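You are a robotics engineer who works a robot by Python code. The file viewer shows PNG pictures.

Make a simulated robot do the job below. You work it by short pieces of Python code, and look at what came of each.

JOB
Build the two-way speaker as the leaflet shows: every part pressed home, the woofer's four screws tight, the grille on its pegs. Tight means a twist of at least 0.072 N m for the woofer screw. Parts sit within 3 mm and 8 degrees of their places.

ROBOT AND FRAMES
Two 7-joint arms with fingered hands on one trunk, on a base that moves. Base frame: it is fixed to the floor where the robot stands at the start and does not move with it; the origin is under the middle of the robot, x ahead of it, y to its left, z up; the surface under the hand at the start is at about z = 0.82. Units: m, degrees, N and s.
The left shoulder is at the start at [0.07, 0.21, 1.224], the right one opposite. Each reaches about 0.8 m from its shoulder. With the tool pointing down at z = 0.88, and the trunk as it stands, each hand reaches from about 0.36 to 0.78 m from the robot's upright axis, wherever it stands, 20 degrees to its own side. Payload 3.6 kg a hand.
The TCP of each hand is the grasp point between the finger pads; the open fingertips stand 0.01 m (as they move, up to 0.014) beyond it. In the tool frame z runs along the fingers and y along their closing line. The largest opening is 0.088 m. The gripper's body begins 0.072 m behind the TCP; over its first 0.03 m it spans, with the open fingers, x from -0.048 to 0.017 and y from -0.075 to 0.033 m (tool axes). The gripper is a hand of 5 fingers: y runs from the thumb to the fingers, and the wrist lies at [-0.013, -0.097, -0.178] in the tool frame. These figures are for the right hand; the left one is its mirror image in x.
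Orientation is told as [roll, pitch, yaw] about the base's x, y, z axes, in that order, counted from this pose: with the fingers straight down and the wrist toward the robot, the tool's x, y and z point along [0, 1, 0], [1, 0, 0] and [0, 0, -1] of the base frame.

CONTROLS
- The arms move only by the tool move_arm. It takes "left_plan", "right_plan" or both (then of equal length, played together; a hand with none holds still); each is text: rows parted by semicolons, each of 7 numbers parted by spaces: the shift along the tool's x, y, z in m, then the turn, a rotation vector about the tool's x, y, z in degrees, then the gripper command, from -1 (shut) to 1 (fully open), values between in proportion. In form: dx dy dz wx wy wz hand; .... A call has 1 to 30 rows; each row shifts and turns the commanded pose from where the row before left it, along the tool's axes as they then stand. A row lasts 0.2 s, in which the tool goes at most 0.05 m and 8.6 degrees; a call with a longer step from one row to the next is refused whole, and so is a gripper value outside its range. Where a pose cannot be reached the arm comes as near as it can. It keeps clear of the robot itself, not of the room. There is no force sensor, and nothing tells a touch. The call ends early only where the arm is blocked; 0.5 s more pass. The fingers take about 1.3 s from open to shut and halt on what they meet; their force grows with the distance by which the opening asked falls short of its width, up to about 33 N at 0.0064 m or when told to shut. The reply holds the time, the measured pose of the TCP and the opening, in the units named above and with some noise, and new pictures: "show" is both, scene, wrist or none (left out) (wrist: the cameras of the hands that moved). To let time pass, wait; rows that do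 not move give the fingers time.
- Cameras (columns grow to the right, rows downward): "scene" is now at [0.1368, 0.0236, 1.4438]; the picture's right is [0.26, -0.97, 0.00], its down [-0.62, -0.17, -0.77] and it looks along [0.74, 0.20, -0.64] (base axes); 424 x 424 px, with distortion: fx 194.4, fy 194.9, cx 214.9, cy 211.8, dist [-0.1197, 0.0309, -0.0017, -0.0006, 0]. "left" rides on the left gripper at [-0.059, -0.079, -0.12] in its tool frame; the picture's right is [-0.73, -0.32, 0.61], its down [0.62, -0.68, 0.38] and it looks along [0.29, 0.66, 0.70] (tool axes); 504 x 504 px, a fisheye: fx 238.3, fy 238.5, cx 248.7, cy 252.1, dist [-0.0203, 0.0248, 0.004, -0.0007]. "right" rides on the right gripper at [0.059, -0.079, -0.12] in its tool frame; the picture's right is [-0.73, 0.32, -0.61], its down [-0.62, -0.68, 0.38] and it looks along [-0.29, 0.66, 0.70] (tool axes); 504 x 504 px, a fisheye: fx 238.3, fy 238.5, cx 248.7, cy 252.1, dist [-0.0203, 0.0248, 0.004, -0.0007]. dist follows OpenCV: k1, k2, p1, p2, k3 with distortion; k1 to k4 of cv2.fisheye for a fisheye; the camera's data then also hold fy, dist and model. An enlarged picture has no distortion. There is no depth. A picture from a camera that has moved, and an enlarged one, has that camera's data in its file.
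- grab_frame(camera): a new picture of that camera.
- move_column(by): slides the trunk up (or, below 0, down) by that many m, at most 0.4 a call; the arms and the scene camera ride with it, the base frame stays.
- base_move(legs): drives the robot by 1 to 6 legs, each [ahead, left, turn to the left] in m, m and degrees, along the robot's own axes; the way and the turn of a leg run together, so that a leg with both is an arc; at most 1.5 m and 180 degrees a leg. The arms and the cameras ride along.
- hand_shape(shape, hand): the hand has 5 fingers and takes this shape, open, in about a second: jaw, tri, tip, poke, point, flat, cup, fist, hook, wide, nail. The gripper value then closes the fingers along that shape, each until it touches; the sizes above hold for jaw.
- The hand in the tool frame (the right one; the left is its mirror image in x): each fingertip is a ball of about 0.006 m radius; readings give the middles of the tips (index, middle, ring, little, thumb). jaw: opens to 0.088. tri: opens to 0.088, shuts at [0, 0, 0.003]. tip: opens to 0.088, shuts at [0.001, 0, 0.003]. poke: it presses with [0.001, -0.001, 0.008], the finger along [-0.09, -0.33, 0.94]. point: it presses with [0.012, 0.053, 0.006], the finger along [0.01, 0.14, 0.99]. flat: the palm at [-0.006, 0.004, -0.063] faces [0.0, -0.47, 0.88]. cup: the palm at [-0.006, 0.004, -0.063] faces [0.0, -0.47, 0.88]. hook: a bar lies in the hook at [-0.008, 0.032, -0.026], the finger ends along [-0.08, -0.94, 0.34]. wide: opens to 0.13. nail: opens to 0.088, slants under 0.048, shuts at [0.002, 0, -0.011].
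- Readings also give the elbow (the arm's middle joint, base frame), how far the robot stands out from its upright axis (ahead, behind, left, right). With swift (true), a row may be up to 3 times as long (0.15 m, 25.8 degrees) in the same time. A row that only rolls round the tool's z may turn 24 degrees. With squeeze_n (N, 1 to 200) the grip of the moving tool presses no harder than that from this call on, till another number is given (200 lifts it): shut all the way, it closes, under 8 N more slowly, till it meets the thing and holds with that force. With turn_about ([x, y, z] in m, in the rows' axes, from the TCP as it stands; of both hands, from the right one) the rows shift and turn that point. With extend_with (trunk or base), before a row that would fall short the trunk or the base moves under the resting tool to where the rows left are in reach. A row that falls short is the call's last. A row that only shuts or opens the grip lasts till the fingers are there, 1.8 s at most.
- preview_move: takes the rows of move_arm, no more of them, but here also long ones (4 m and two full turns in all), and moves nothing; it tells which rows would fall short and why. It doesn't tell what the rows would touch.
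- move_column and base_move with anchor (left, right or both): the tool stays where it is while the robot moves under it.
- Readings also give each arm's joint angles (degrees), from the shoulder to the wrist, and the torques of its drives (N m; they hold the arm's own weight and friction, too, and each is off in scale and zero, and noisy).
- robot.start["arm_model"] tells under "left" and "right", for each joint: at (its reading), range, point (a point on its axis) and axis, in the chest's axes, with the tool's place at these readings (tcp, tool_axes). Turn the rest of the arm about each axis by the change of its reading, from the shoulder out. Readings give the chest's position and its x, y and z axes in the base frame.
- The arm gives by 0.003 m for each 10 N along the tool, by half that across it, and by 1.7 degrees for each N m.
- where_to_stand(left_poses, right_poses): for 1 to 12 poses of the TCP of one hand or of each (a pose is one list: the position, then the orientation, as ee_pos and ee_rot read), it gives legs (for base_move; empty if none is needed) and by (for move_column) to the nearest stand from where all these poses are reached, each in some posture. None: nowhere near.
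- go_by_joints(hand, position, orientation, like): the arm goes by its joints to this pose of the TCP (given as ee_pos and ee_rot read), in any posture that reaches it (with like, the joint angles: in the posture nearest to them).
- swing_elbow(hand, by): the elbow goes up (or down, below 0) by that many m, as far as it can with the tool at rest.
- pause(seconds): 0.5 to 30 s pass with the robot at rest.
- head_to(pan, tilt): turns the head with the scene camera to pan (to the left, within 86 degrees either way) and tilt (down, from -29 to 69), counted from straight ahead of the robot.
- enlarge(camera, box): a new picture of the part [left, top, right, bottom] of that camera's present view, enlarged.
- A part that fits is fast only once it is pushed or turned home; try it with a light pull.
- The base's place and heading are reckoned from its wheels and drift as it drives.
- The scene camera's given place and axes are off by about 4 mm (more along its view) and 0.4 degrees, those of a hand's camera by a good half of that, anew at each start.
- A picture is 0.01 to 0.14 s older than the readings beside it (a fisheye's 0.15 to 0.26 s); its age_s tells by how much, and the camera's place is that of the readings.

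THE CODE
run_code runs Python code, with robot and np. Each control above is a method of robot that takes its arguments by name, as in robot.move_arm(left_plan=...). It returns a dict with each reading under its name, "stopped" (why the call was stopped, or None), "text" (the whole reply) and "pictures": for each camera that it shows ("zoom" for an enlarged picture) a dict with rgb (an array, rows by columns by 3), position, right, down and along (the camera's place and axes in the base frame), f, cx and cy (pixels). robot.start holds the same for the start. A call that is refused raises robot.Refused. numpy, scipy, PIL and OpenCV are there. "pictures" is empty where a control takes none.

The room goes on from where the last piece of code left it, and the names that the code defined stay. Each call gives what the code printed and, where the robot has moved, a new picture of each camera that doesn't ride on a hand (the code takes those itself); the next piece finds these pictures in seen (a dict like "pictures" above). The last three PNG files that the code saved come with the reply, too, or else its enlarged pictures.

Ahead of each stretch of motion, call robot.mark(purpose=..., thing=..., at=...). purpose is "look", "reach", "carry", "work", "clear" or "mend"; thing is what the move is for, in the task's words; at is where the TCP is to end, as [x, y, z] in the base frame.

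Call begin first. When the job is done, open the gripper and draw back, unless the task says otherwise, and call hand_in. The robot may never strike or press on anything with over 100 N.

Request:
begin()

```text
The code runs in /workdir/runs/start0.
time_s: 0.0
left_ee_pos: [0.4551, 0.353, 1.1418]
left_ee_rot: [0.0, 0.1, 0.0]
left_width: 0.0878
left_shape: jaw
left_fingertips: [[-0.0047, 0.0492, 0.0019], [0.0087, 0.0494, 0.003], [0.0234, 0.0497, -0.0004], [0.0358, 0.0479, -0.0163], [0.0, -0.0497, 0.0013]]
left_joint angles: [57.1, 83.5, -35.4, 122.8, 76.4, -80.6, 36.9]
left_joint torques: [6.35, 5.41, 5.71, -0.94, -0.19, 0.34, 0.06]
left_elbow: [0.1256, 0.5126, 1.2181]
right_ee_pos: [0.5596, -0.1232, 1.126]
right_ee_rot: [-0.2, 0.2, -0.1]
right_width: 0.0875
right_shape: jaw
right_fingertips: [[0.0044, 0.049, 0.0028], [-0.0088, 0.0504, 0.0033], [-0.023, 0.0499, 0.0006], [-0.0358, 0.0484, -0.0163], [-0.0008, -0.0503, 0.0014]]
right_joint angles: [100.2, 41.1, -88.0, 106.5, 65.9, -80.9, 67.1]
right_joint torques: [12.75, -0.31, 5.97, -1.29, -0.47, 0.2, 0.01]
right_elbow: [0.3167, -0.388, 1.2672]
trunk travel left (down, up): [-0.759, 0.181]
robot x, y, heading: [0.0029, -0.0009, -0.0]
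stands out: [0.623, 0.267, 0.583, 0.452]
chest position: [0.0022, 0.0008, 1.2225]
chest axes: [[1.0, 0.0, -0.0025], [0.0, 1.0, -0.0008], [0.0025, 0.0008, 1.0]]
head pan, tilt: [15.1, 39.7]
at 0 s; pictures: scene
```

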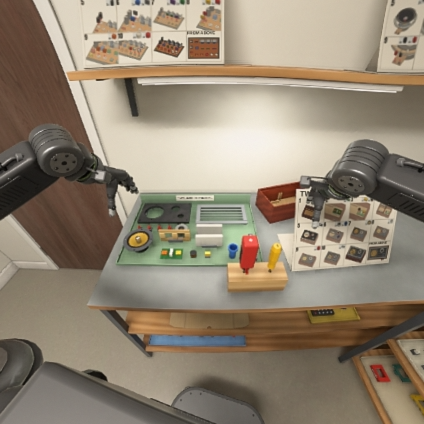

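```python
import json
print(robot.start.keys())
print(robot.start['arm_model'])
from PIL import Image
def save(p,n):
    Image.fromarray(p['rgb']).save(n)
for n,b in [('a',[285,180,405,280]),('b',[110,180,260,280]),('c',[215,175,315,295])]:
    r=robot.enlarge(camera='scene',box=b)
    p=r['pictures']['zoom']; print({k:v for k,v in p.items() if k!='rgb'},p['rgb'].shape)
    save(p,n+'.png')
print({k:v for k,v in robot.start['pictures']['scene'].items() if k!='rgb'})
```

```text
dict_keys(['stopped', 'text', 'time_s', 'left_ee_pos', 'left_ee_rot', 'left_width', 'left_shape', 'left_fingertips', 'left_joint angles', 'left_joint torques', 'left_elbow', 'right_ee_pos', 'right_ee_rot', 'right_width', 'right_shape', 'right_fingertips', 'right_joint angles', 'right_joint torques', 'right_elbow', 'trunk travel left (down, up)', 'robot x, y, heading', 'stands out', 'chest position', 'chest axes', 'head pan, tilt', 'pictures', 'arm_model'])
{'left': {'at': [57.08, 83.52, -35.41, 122.76, 76.45, -80.61, 36.92], 'range': [[-66.0, 170.0], [-23.0, 147.0], [-147.0, 147.0], [2.0, 144.0], [-164.0, 164.0], [-81.0, 81.0], [-172.0, 172.0]], 'point': [[0.0669, 0.1414, 0.0004], [0.0669, 0.2093, 0.0005], [0.0757, 0.3008, -0.0051], [0.123, 0.5122, -0.0072], [0.2076, 0.4803, 0.0296], [0.3515, 0.3628, 0.0982], [0.3848, 0.3629, 0.0544]], 'axis': [[0.0, -1.0, -0.0008], [0.5413, -0.0007, 0.8408], [-0.0949, -0.9937, 0.0603], [0.3672, -0.0913, -0.9257], [-0.7267, 0.5929, -0.3468], [-0.4783, -0.7992, -0.3641], [-0.605, -0.0007, 0.7962]], 'slides': [False, False, False, False, False, False, False], 'tcp': [0.4491, 0.3504, -0.0792], 'tool_axes': [[0.0001, 1.0, 0.0009], [1.0, -0.0001, 0.004], [0.004, 0.0009, -1.0]]}, 'right': {'at': [100.16, 41.11, -87.99, 106.53, 65.91, -80.95, 67.06], 'range': [[-66.0, 170.0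], [-23.0, 147.0], [-147.0, 147.0], [2.0, 144.0], [-164.0, 164.0], [-81.0, 81.0], [-172.0, 172.0]], 'point': [[0.0669, -0.1433, 0.0002], [0.0669, -0.2113, 0.0001], [0.1352, -0.2718, 0.0125], [0.313, -0.3911, 0.0458], [0.3765, -0.3185, 0.0609], [0.4563, -0.1385, 0.0823], [0.4896, -0.1385, 0.0385]], 'axis': [[0.0, -1.0, -0.0008], [0.1788, 0.0008, -0.9839], [0.7413, -0.6576, 0.1342], [-0.2014, -0.0272, 0.9791], [0.4029, 0.9088, 0.1082], [0.7328, -0.3911, 0.5568], [0.6049, -0.0003, -0.7963]], 'slides': [False, False, False, False, False, False, False], 'tcp': [0.5539, -0.1259, -0.0952], 'tool_axes': [[0.0014, 1.0, 0.0007], [1.0, -0.0014, 0.0038], [0.0038, 0.0007, -1.0]]}}
{'position': array([0.1368, 0.0236, 1.4438]), 'right': array([ 2.601e-01, -9.656e-01,  1.000e-04]), 'down': array([-0.6188, -0.1668, -0.7676]), 'along': array([ 0.7412,  0.1996, -0.6409]), 'f': 580.4, 'cx': -213.2, 'cy': 149.3, 'age_s': 0.122} (424, 424, 3)
{'position': array([0.1368, 0.0236, 1.4438]), 'right': array([ 2.601e-01, -9.656e-01,  1.000e-04]), 'down': array([-0.6188, -0.1668, -0.7676]), 'along': array([ 0.7412,  0.1996, -0.6409]), 'f': 527.2, 'cx': 298.8, 'cy': 159.2, 'age_s': 0.122} (424, 424, 3)
{'position': array([0.1368, 0.0236, 1.4438]), 'right': array([ 2.601e-01, -9.656e-01,  1.000e-04]), 'down': array([-0.6188, -0.1668, -0.7676]), 'along': array([ 0.7412,  0.1996, -0.6409]), 'f': 655.0, 'cx': 33.2, 'cy': 127.7, 'age_s': 0.122} (424, 424, 3)
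{'position': array([0.1368, 0.0236, 1.4438]), 'right': array([ 2.601e-01, -9.656e-01,  1.000e-04]), 'down': array([-0.6188, -0.1668, -0.7676]), 'along': array([ 0.7412,  0.1996, -0.6409]), 'f': 194.4, 'cx': 214.9, 'cy': 211.8, 'fy': 194.9, 'dist': array([-0.1197,  0.0309, -0.0017, -0.0006,  0.    ]), 'model': 'radial', 'age_s': 0.122}
at 0 s; pictures: a.png, b.png, c.png
```

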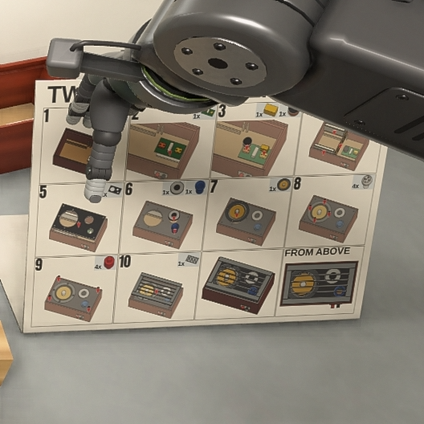

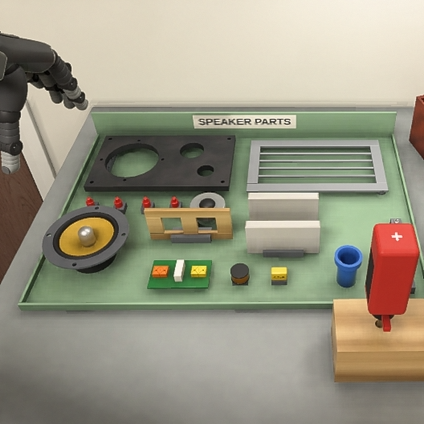

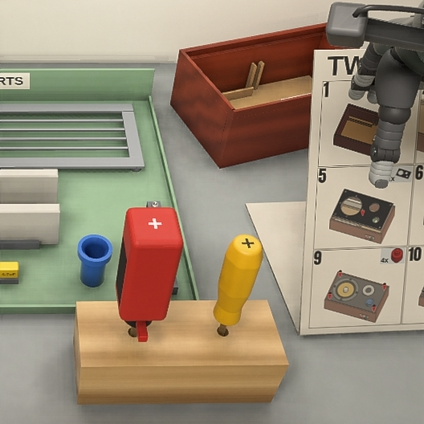

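```python
for c in ['left','right']:
    r=robot.grab_frame(camera=c)
    p=r['pictures'][c]; print({k:v for k,v in p.items() if k!='rgb'},p['rgb'].shape)
    Image.fromarray(p['rgb']).resize((1008,1008),Image.LANCZOS).save(c+'.png')
r=robot.enlarge(camera='scene',box=[325,200,395,270]);
Image.fromarray(r['pictures']['zoom']['rgb']).resize((1008,1008),Image.LANCZOS).save('z.png')
```

```text
{'position': array([0.3767, 0.2931, 1.2622]), 'right': array([-0.3232, -0.7268, -0.6061]), 'down': array([-0.6815,  0.6231, -0.3838]), 'along': array([ 0.6566,  0.289 , -0.6967]), 'f': 238.3, 'cx': 248.7, 'cy': 252.1, 'fy': 238.5, 'dist': array([-0.0203,  0.0248,  0.004 , -0.0007]), 'model': 'fisheye', 'age_s': 0.179} (504, 504, 3)
{'position': array([ 0.4806, -0.0641,  1.2465]), 'right': array([ 0.3207, -0.7255,  0.609 ]), 'down': array([-0.6831, -0.6225, -0.3819]), 'along': array([ 0.6562, -0.2935, -0.6952]), 'f': 238.3, 'cx': 248.7, 'cy': 252.1, 'fy': 238.5, 'dist': array([-0.0203,  0.0248,  0.004 , -0.0007]), 'model': 'fisheye', 'age_s': 0.237} (504, 504, 3)
at 0 s; pictures: left.png, right.png, z.png
```

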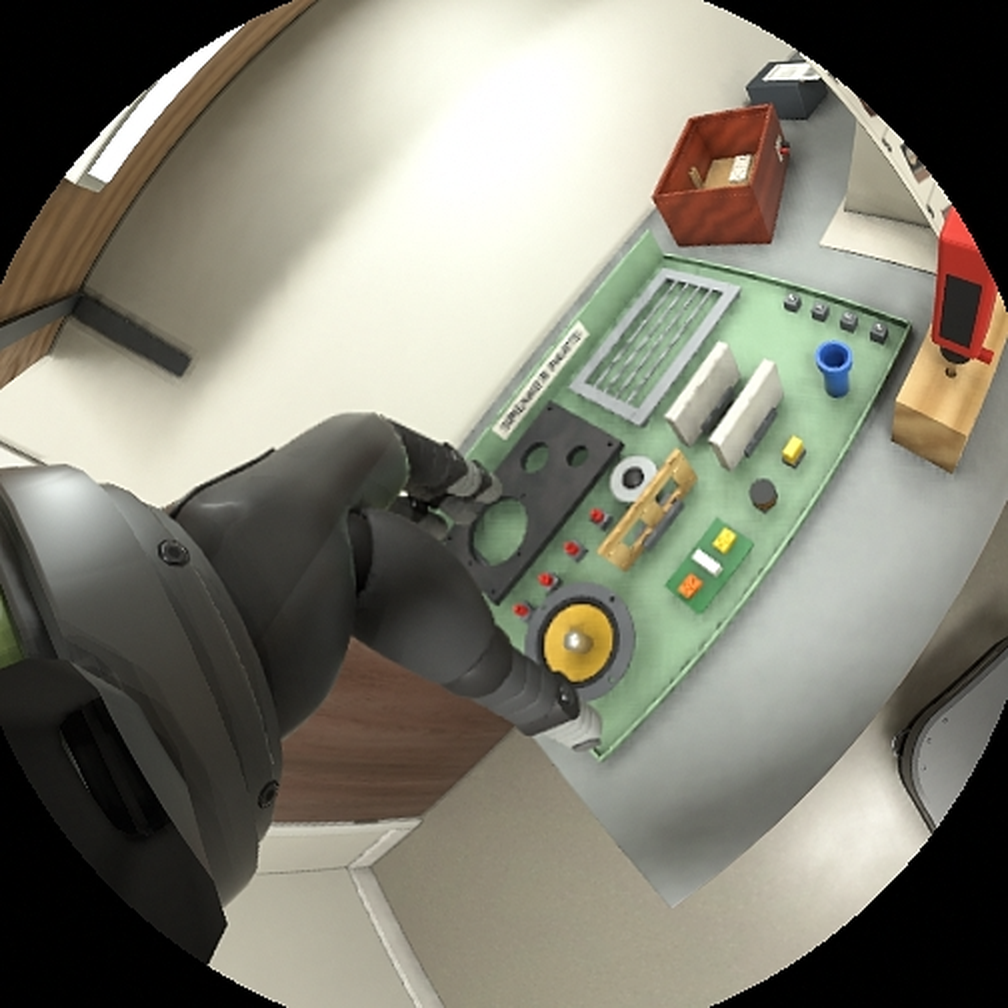

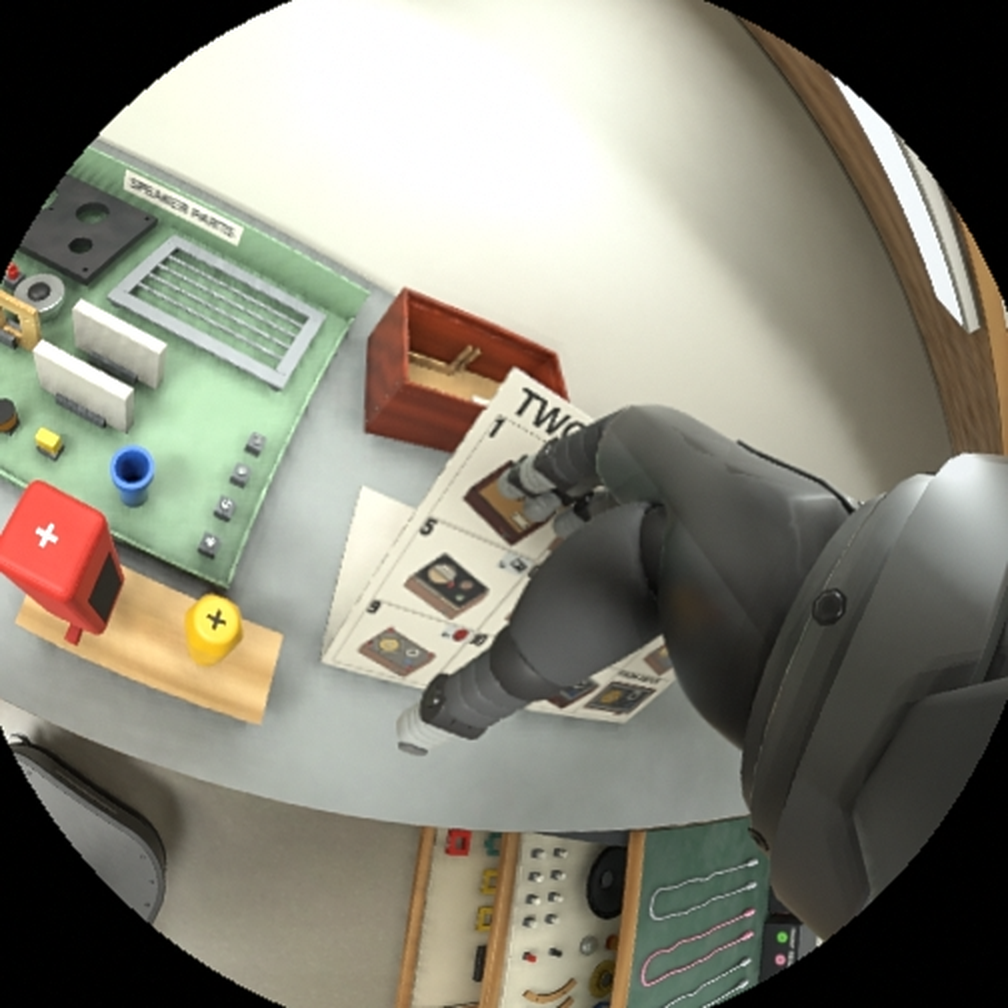

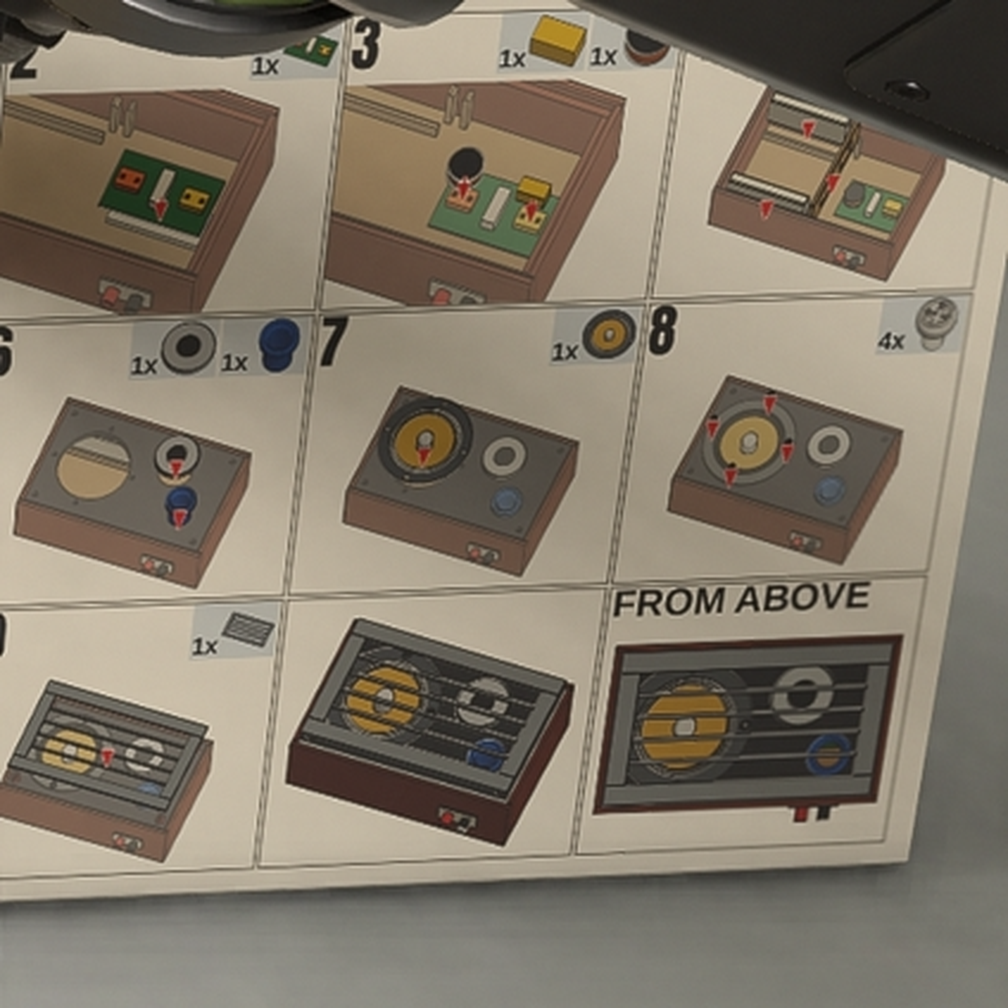

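```python
import time
Z={}
def zoom(cam,box,name,size=1008):
    r=robot.enlarge(camera=cam,box=box)
    p=r['pictures']['zoom']; Z[name]=p
    Image.fromarray(p['rgb']).resize((size,size),Image.LANCZOS).save(name+'.png')
    return p
zoom('scene',[292,185,362,255],'z1')
zoom('scene',[120,200,190,270],'z2')
zoom('scene',[180,195,250,265],'z3')
```

```text
at 0 s; pictures: z1.png, z2.png, z3.png
```

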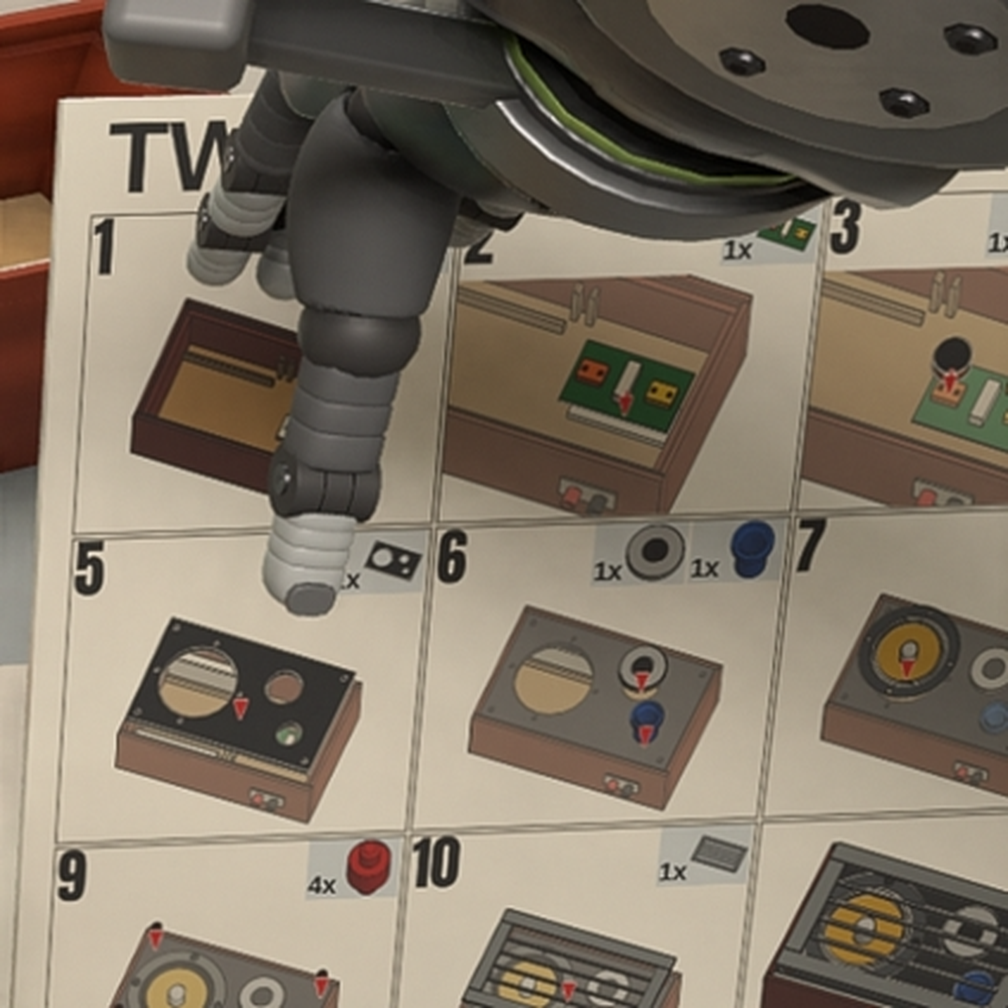

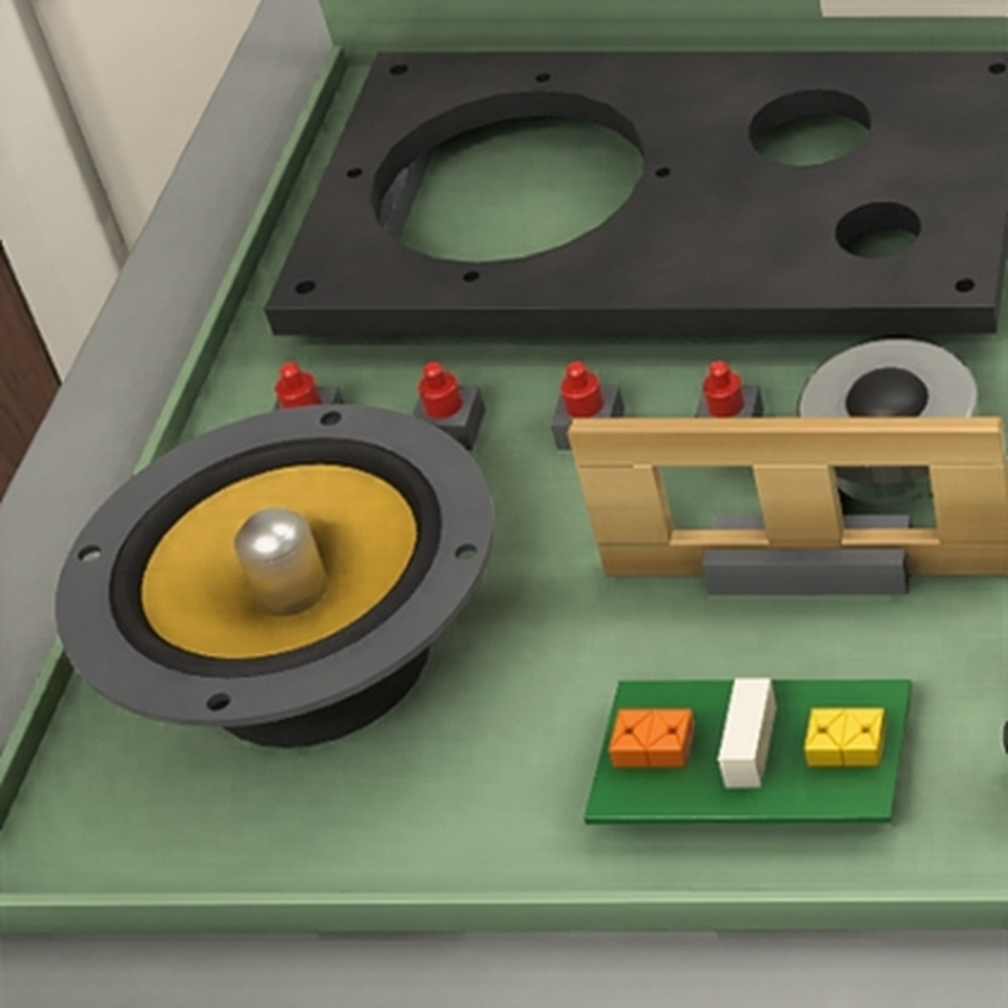

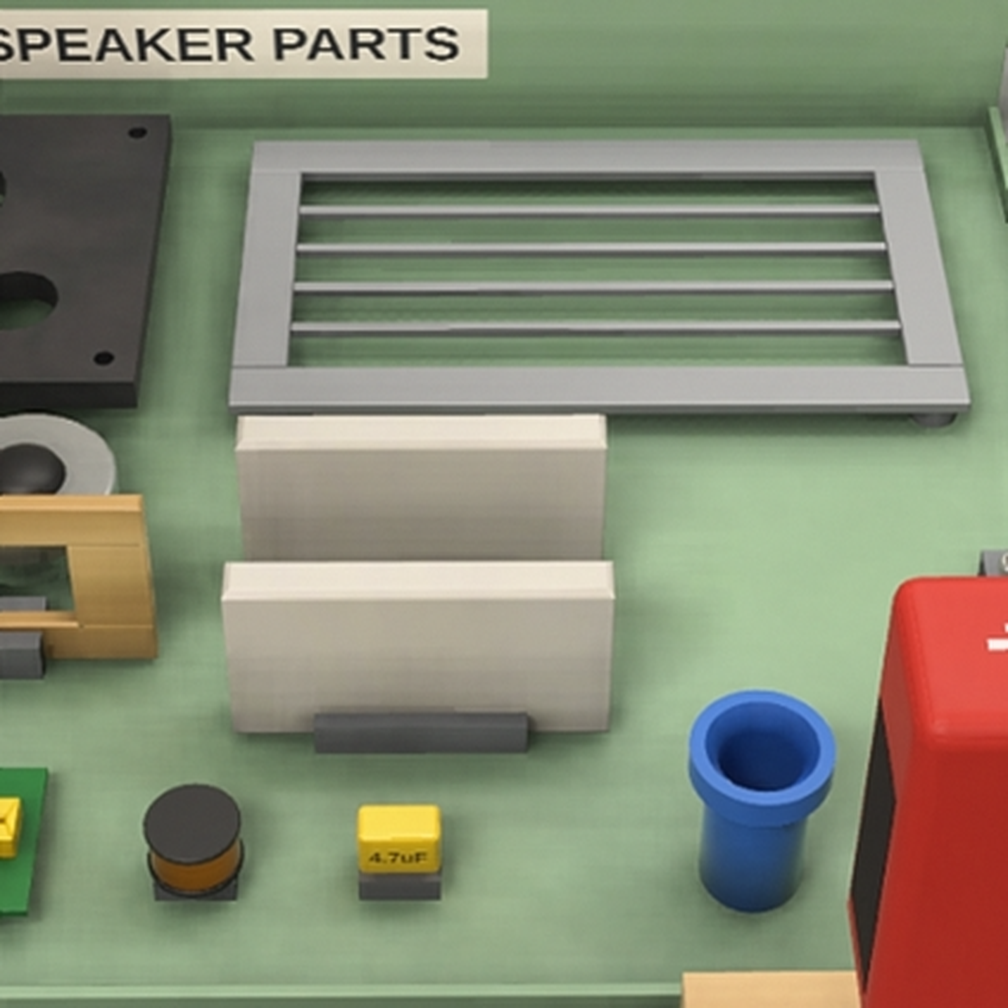

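```python
zoom('left',[315,40,405,130],'z4')
zoom('left',[385,120,495,230],'z5')
zoom('right',[0,210,150,360],'z6');
```

```text
at 0 s; pictures: z4.png, z5.png, z6.png
```

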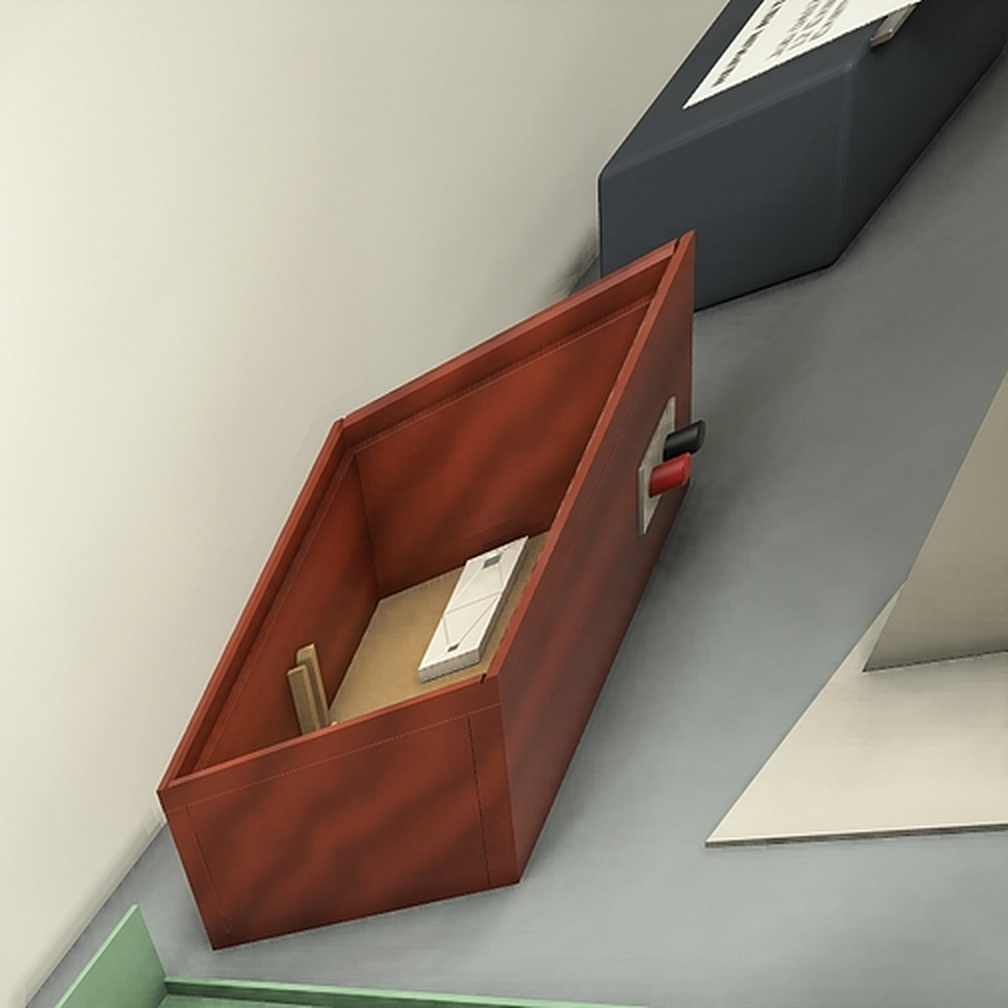

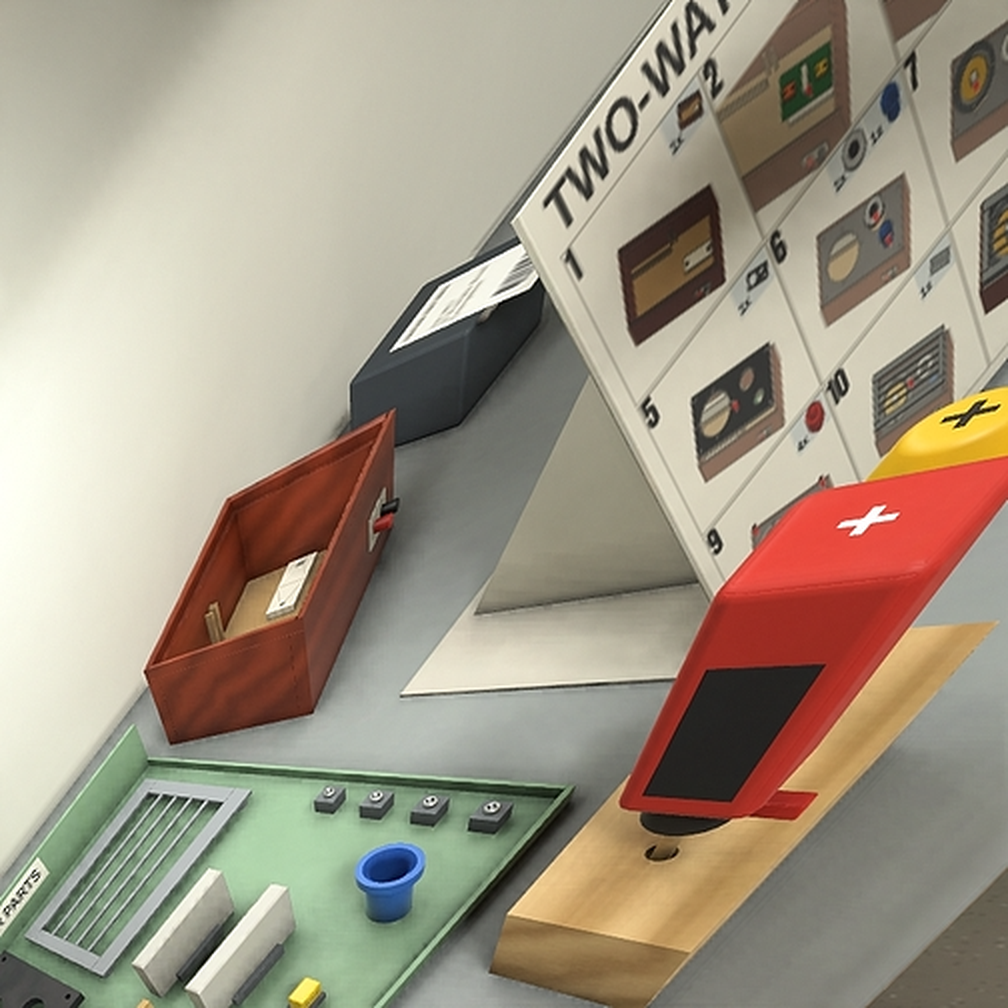

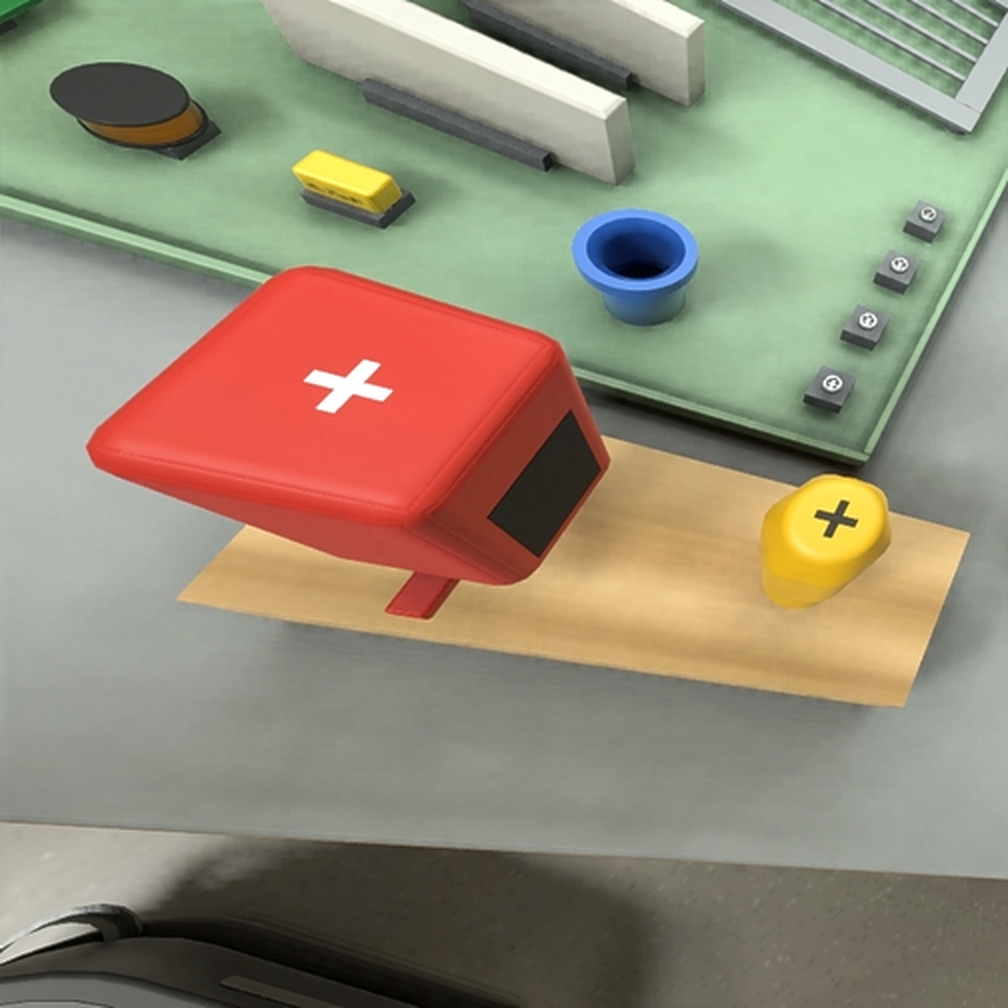

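```python
import cv2
from scipy.spatial.transform import Rotation as Rot
from scipy.optimize import least_squares
from PIL import ImageDraw
np.set_printoptions(precision=4,suppress=True,linewidth=160)
def camR(p):
    M=np.array([p['right'],p['down'],p['along']],float)
    U,_,Vt=np.linalg.svd(M); return U@Vt
def proj(p,X):
    X=np.asarray(X,float); sh=X.shape[:-1]
    c=(X.reshape(-1,3)-p['position'])@camR(p).T
    m=p.get('model'); fy=p.get('fy',p['f'])
    if m=='fisheye':
        r=np.hypot(c[:,0],c[:,1]); th=np.arctan2(r,c[:,2]); k=p['dist']
        td=th*(1+k[0]*th**2+k[1]*th**4+k[2]*th**6+k[3]*th**8)
        x=c[:,0]/np.maximum(r,1e-12)*td; y=c[:,1]/np.maximum(r,1e-12)*td
    else:
        x=c[:,0]/c[:,2]; y=c[:,1]/c[:,2]
        if m=='radial':
            k1,k2,p1,p2,k3=p['dist']; r2=x*x+y*y; g=1+k1*r2+k2*r2**2+k3*r2**3
            x,y=x*g+2*p1*x*y+p2*(r2+2*x*x), y*g+p1*(r2+2*y*y)+2*p2*x*y
    return np.stack([p['f']*x+p['cx'],fy*y+p['cy']],-1).reshape(sh+(2,))
def ray(p,uv):
    m=p.get('model'); fy=p.get('fy',p['f'])
    K=np.array([[p['f'],0,p['cx']],[0,fy,p['cy']],[0,0,1.]])
    u=np.array(uv,float).reshape(1,1,2)
    if m=='fisheye':
        x=(uv[0]-p['cx'])/p['f']; y=(uv[1]-p['cy'])/fy; td=np.hypot(x,y); th=td; k=p['dist']
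        for _ in range(30): th=td/(1+k[0]*th**2+k[1]*th**4+k[2]*th**6+k[3]*th**8)
        d=np.array([x/td*np.sin(th),y/td*np.sin(th),np.cos(th)])
    elif m=='radial':
        q=cv2.undistortPoints(u,K,np.array(p['dist'],float))[0,0]; d=np.array([q[0],q[1],1])
    else: d=np.array([(uv[0]-p['cx'])/p['f'],(uv[1]-p['cy'])/fy,1])
    d=camR(p).T@d; return d/np.linalg.norm(d)
def px(p,uv,size=1008):
    s=p['rgb'].shape[0]/size
    return ((uv[0]+.5)*s-.5,(uv[1]+.5)*s-.5)
def onz(p,uv,z,size=1008):
    d=ray(p,px(p,uv,size)); o=p['position']; return o+d*(z-o[2])/d[2]
def tri(obs,size=1008):
    A=np.zeros((3,3)); b=np.zeros(3); L=[]
    for p,uv in obs:
        d=ray(p,px(p,uv,size)); M=np.eye(3)-np.outer(d,d); A+=M; b+=M@p['position']; L.append((M,p['position']))
    X=np.linalg.solve(A,b)
    return X,np.array([np.linalg.norm(M@(X-o))*1000 for M,o in L])
P0={c:robot.grab_frame(camera=c)['pictures'][c] for c in ['scene','left','right']}
# quick triangulation
print('screw4',tri([(Z['z5'],(491,807)),(Z['z6'],(832,383))]))
print('screw3',tri([(Z['z5'],(430,802)),(Z['z6'],(868,320))]))
print('screw2',tri([(Z['z5'],(377,797)),(Z['z6'],(900,264))]))
print('screw1',tri([(Z['z5'],(329,793)),(Z['z6'],(928,213))]))
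print('port',tri([(Z['z5'],(390,864)),(Z['z6'],(636,250)),(Z['z3'],(762,748))]))
print('driver top',tri([(Z['z5'],(867,520)),(Z['z6'],(348,386))]))
print('yellow top',tri([(Z['z5'],(971,414)),(Z['z6'],(836,519))]))
print('cab top near-left',tri([(Z['z4'],(497,678)),(P0['right'],(404,393))]))
print('cab top far-left',tri([(Z['z4'],(160,791)),(P0['right'],(404,288))]))
print('cab bot near-left',tri([(Z['z4'],(519,882)),(P0['right'],(366,432))]))
print('leaflet top-left',tri([(Z['z5'],(517,218)),(P0['right'],(514,368)),(Z['z1'],(58,99))]))
print('leaflet foot',tri([(Z['z5'],(402,694)),(P0['right'],(362,487))]))
```

```text
screw4 (array([ 0.6134, -0.0092,  0.8368]), array([0.7067, 0.7067]))
screw3 (array([0.6502, 0.0011, 0.836 ]), array([0.0011, 0.0011]))
screw2 (array([0.6868, 0.0112, 0.8359]), array([0.5125, 0.5125]))
screw1 (array([0.7237, 0.022 , 0.8357]), array([0.7445, 0.7445]))
port (array([0.6032, 0.078 , 0.8794]), array([1.4352, 3.0753, 3.8393]))
driver top (array([0.5008, 0.0205, 1.0427]), array([1.0427, 1.0427]))
yellow top (array([ 0.5279, -0.0582,  1.0114]), array([0.8806, 0.8806]))
cab top near-left (array([ 0.8381, -0.0612,  0.9069]), array([2.8968, 2.8968]))
cab top far-left (array([0.9586, 0.025 , 0.9162]), array([1.652, 1.652]))
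cab bot near-left (array([ 0.8371, -0.0575,  0.8147]), array([1.5338, 1.5338]))
leaflet top-left (array([ 0.735 , -0.1031,  1.0832]), array([3.9129, 0.9151, 4.7594]))
leaflet foot (array([ 0.7738, -0.0924,  0.8176]), array([0.2071, 0.2071]))
at 0 s; pictures: none, as the robot has not moved
```

```python
def warp(p,G,interp=cv2.INTER_CUBIC):
    uv=proj(p,G).astype(np.float32)
    return cv2.remap(p['rgb'],uv[...,0],uv[...,1],interp)
def grid(c,ang,w,h,res,z):
    # picture up = direction ang (deg), right = ang-90
    a=np.radians(ang); up=np.array([np.cos(a),np.sin(a),0]); rt=np.array([np.sin(a),-np.cos(a),0])
    W=int(round(w/res));H=int(round(h/res))
    u,v=np.meshgrid(np.arange(W)-W/2+.5,np.arange(H)-H/2+.5)
    return np.array([c[0],c[1],z])+u[...,None]*res*rt-v[...,None]*res*up
def ortho(p,c,ang,w,h,res,z,step=0.1):
    G=grid(c,ang,w,h,res,z); im=Image.fromarray(warp(p,G)); d=ImageDraw.Draw(im)
    if step and ang==0:
        for x in np.arange(np.ceil((c[0]-h/2)/step)*step,c[0]+h/2,step):
            v=(c[0]+h/2-x)/res; d.line([(0,v),(im.size[0],v)],fill=(0,255,255)); d.text((2,v),'%.3f'%x,fill=(255,0,255))
        for y in np.arange(np.ceil((c[1]-w/2)/step)*step,c[1]+w/2,step):
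            u=(c[1]+w/2-y)/res; d.line([(u,0),(u,im.size[1])],fill=(0,255,255)); d.text((u+2,2),'%.3f'%y,fill=(255,0,255))
    return im
ortho(P0['scene'],(0.7,0.0),0,1.5,1.0,0.00125,0.817).save('o1.png')
ortho(P0['left'],(0.7,0.0),0,1.5,1.0,0.00125,0.817).save('o2.png')
ortho(P0['right'],(0.7,0.0),0,1.5,1.0,0.00125,0.817).save('o3.png')
```

```text
at 0 s; pictures: o1.png, o2.png, o3.png
```

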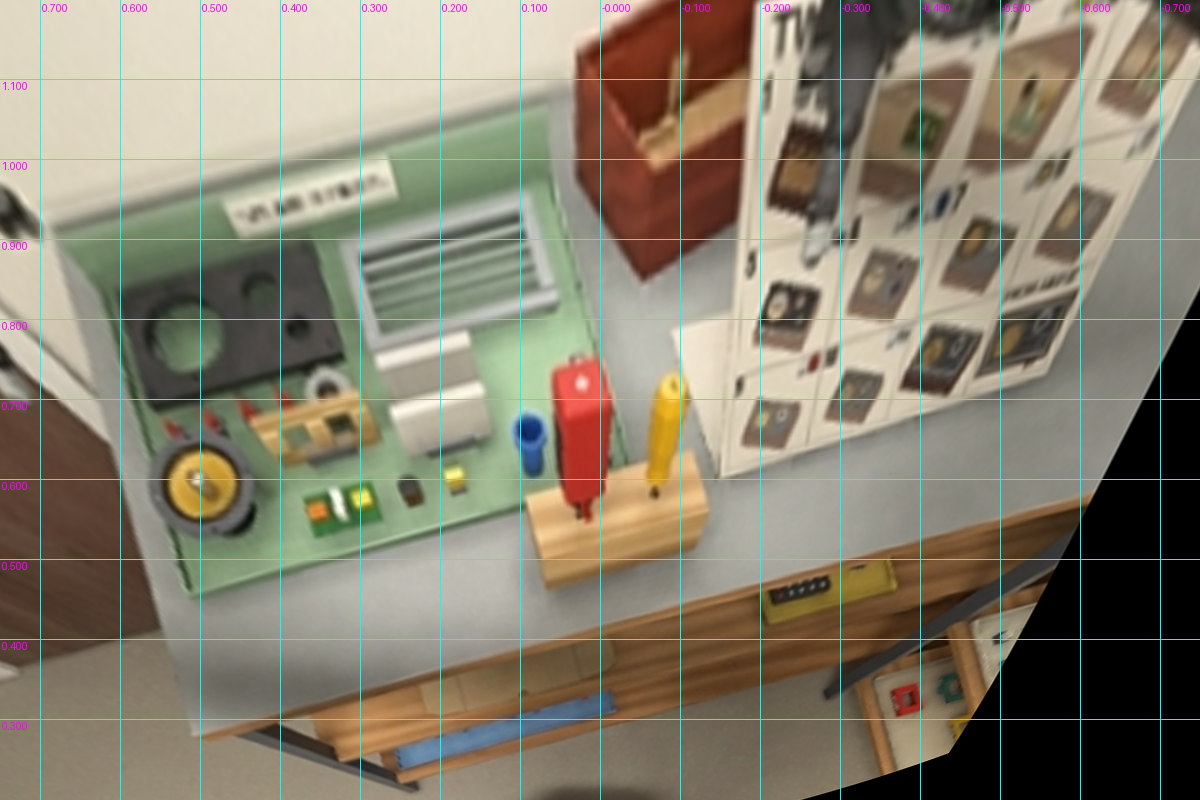

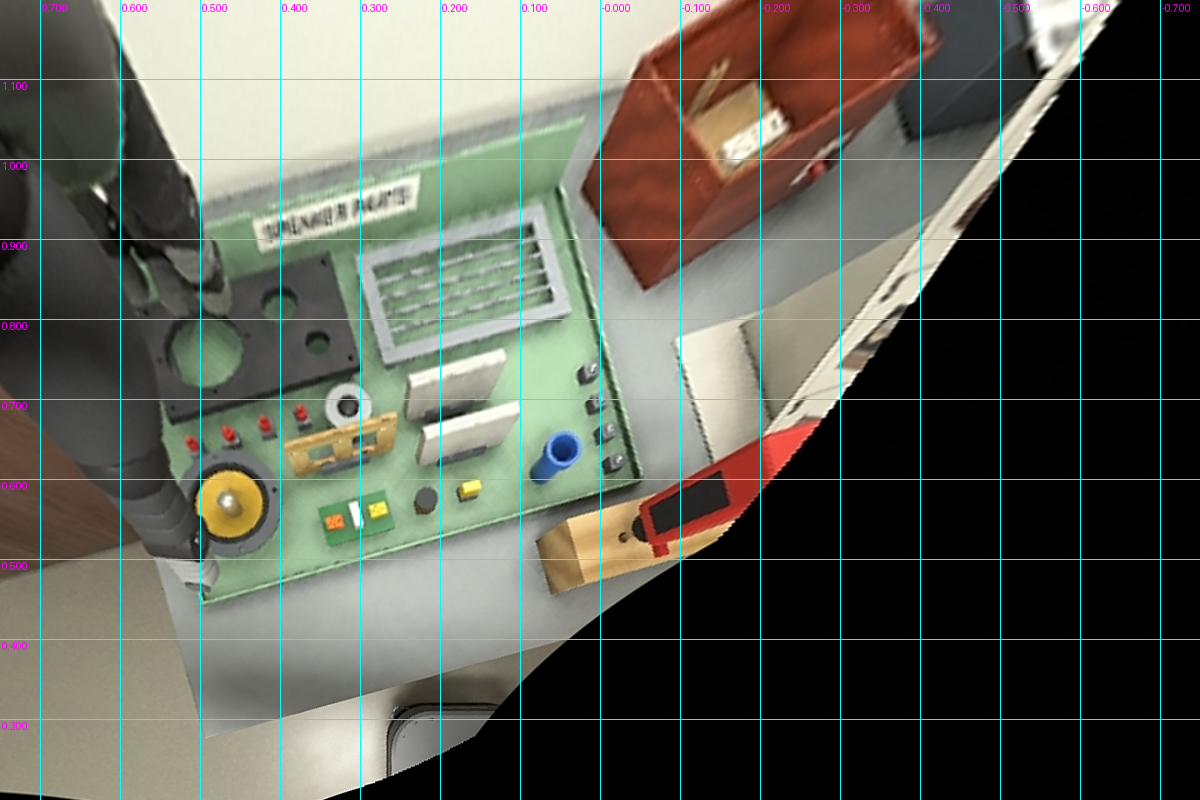

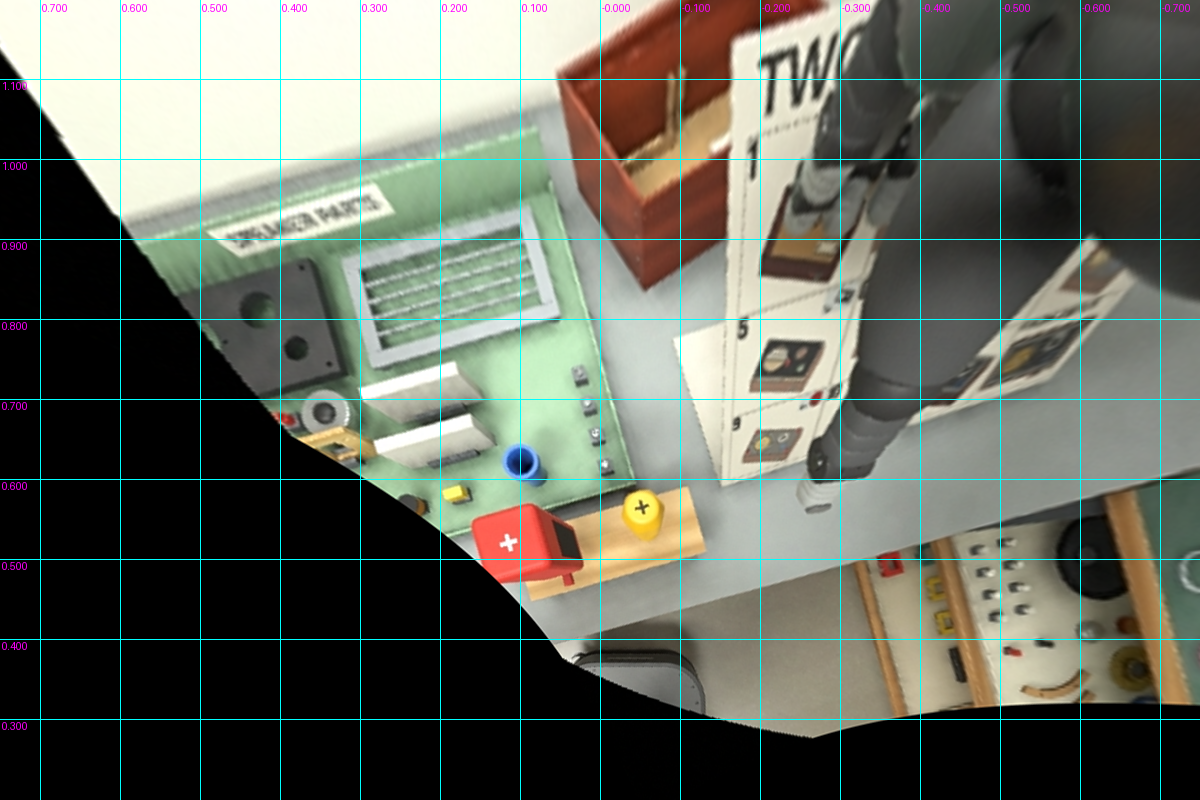

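```python
zoom('scene',[120,280,300,424],'y1')
zoom('left',[420,290,504,440],'y2')
zoom('right',[0,350,120,470],'y3')
for k in ['y1','y2','y3']: print({a:b for a,b in Z[k].items() if a!='rgb'})
```

```text
{'position': array([0.1368, 0.0236, 1.4438]), 'right': array([ 0.2601, -0.9656,  0.0001]), 'down': array([-0.6188, -0.1668, -0.7676]), 'along': array([ 0.7412,  0.1996, -0.6409]), 'f': 403.0, 'cx': 222.8, 'cy': -82.2, 'age_s': 0.122}
{'position': array([0.3767, 0.2931, 1.2622]), 'right': array([-0.3232, -0.7268, -0.6061]), 'down': array([-0.6815,  0.6231, -0.3838]), 'along': array([ 0.6566,  0.289 , -0.6967]), 'f': 258.7, 'cx': -51.0, 'cy': -51.0, 'age_s': 0.179}
{'position': array([ 0.4806, -0.0641,  1.2465]), 'right': array([ 0.3207, -0.7255,  0.609 ]), 'down': array([-0.6831, -0.6225, -0.3819]), 'along': array([ 0.6562, -0.2935, -0.6952]), 'f': 304.6, 'cx': 653.1, 'cy': -149.5, 'age_s': 0.237}
at 0 s; pictures: y1.png, y2.png, y3.png
```

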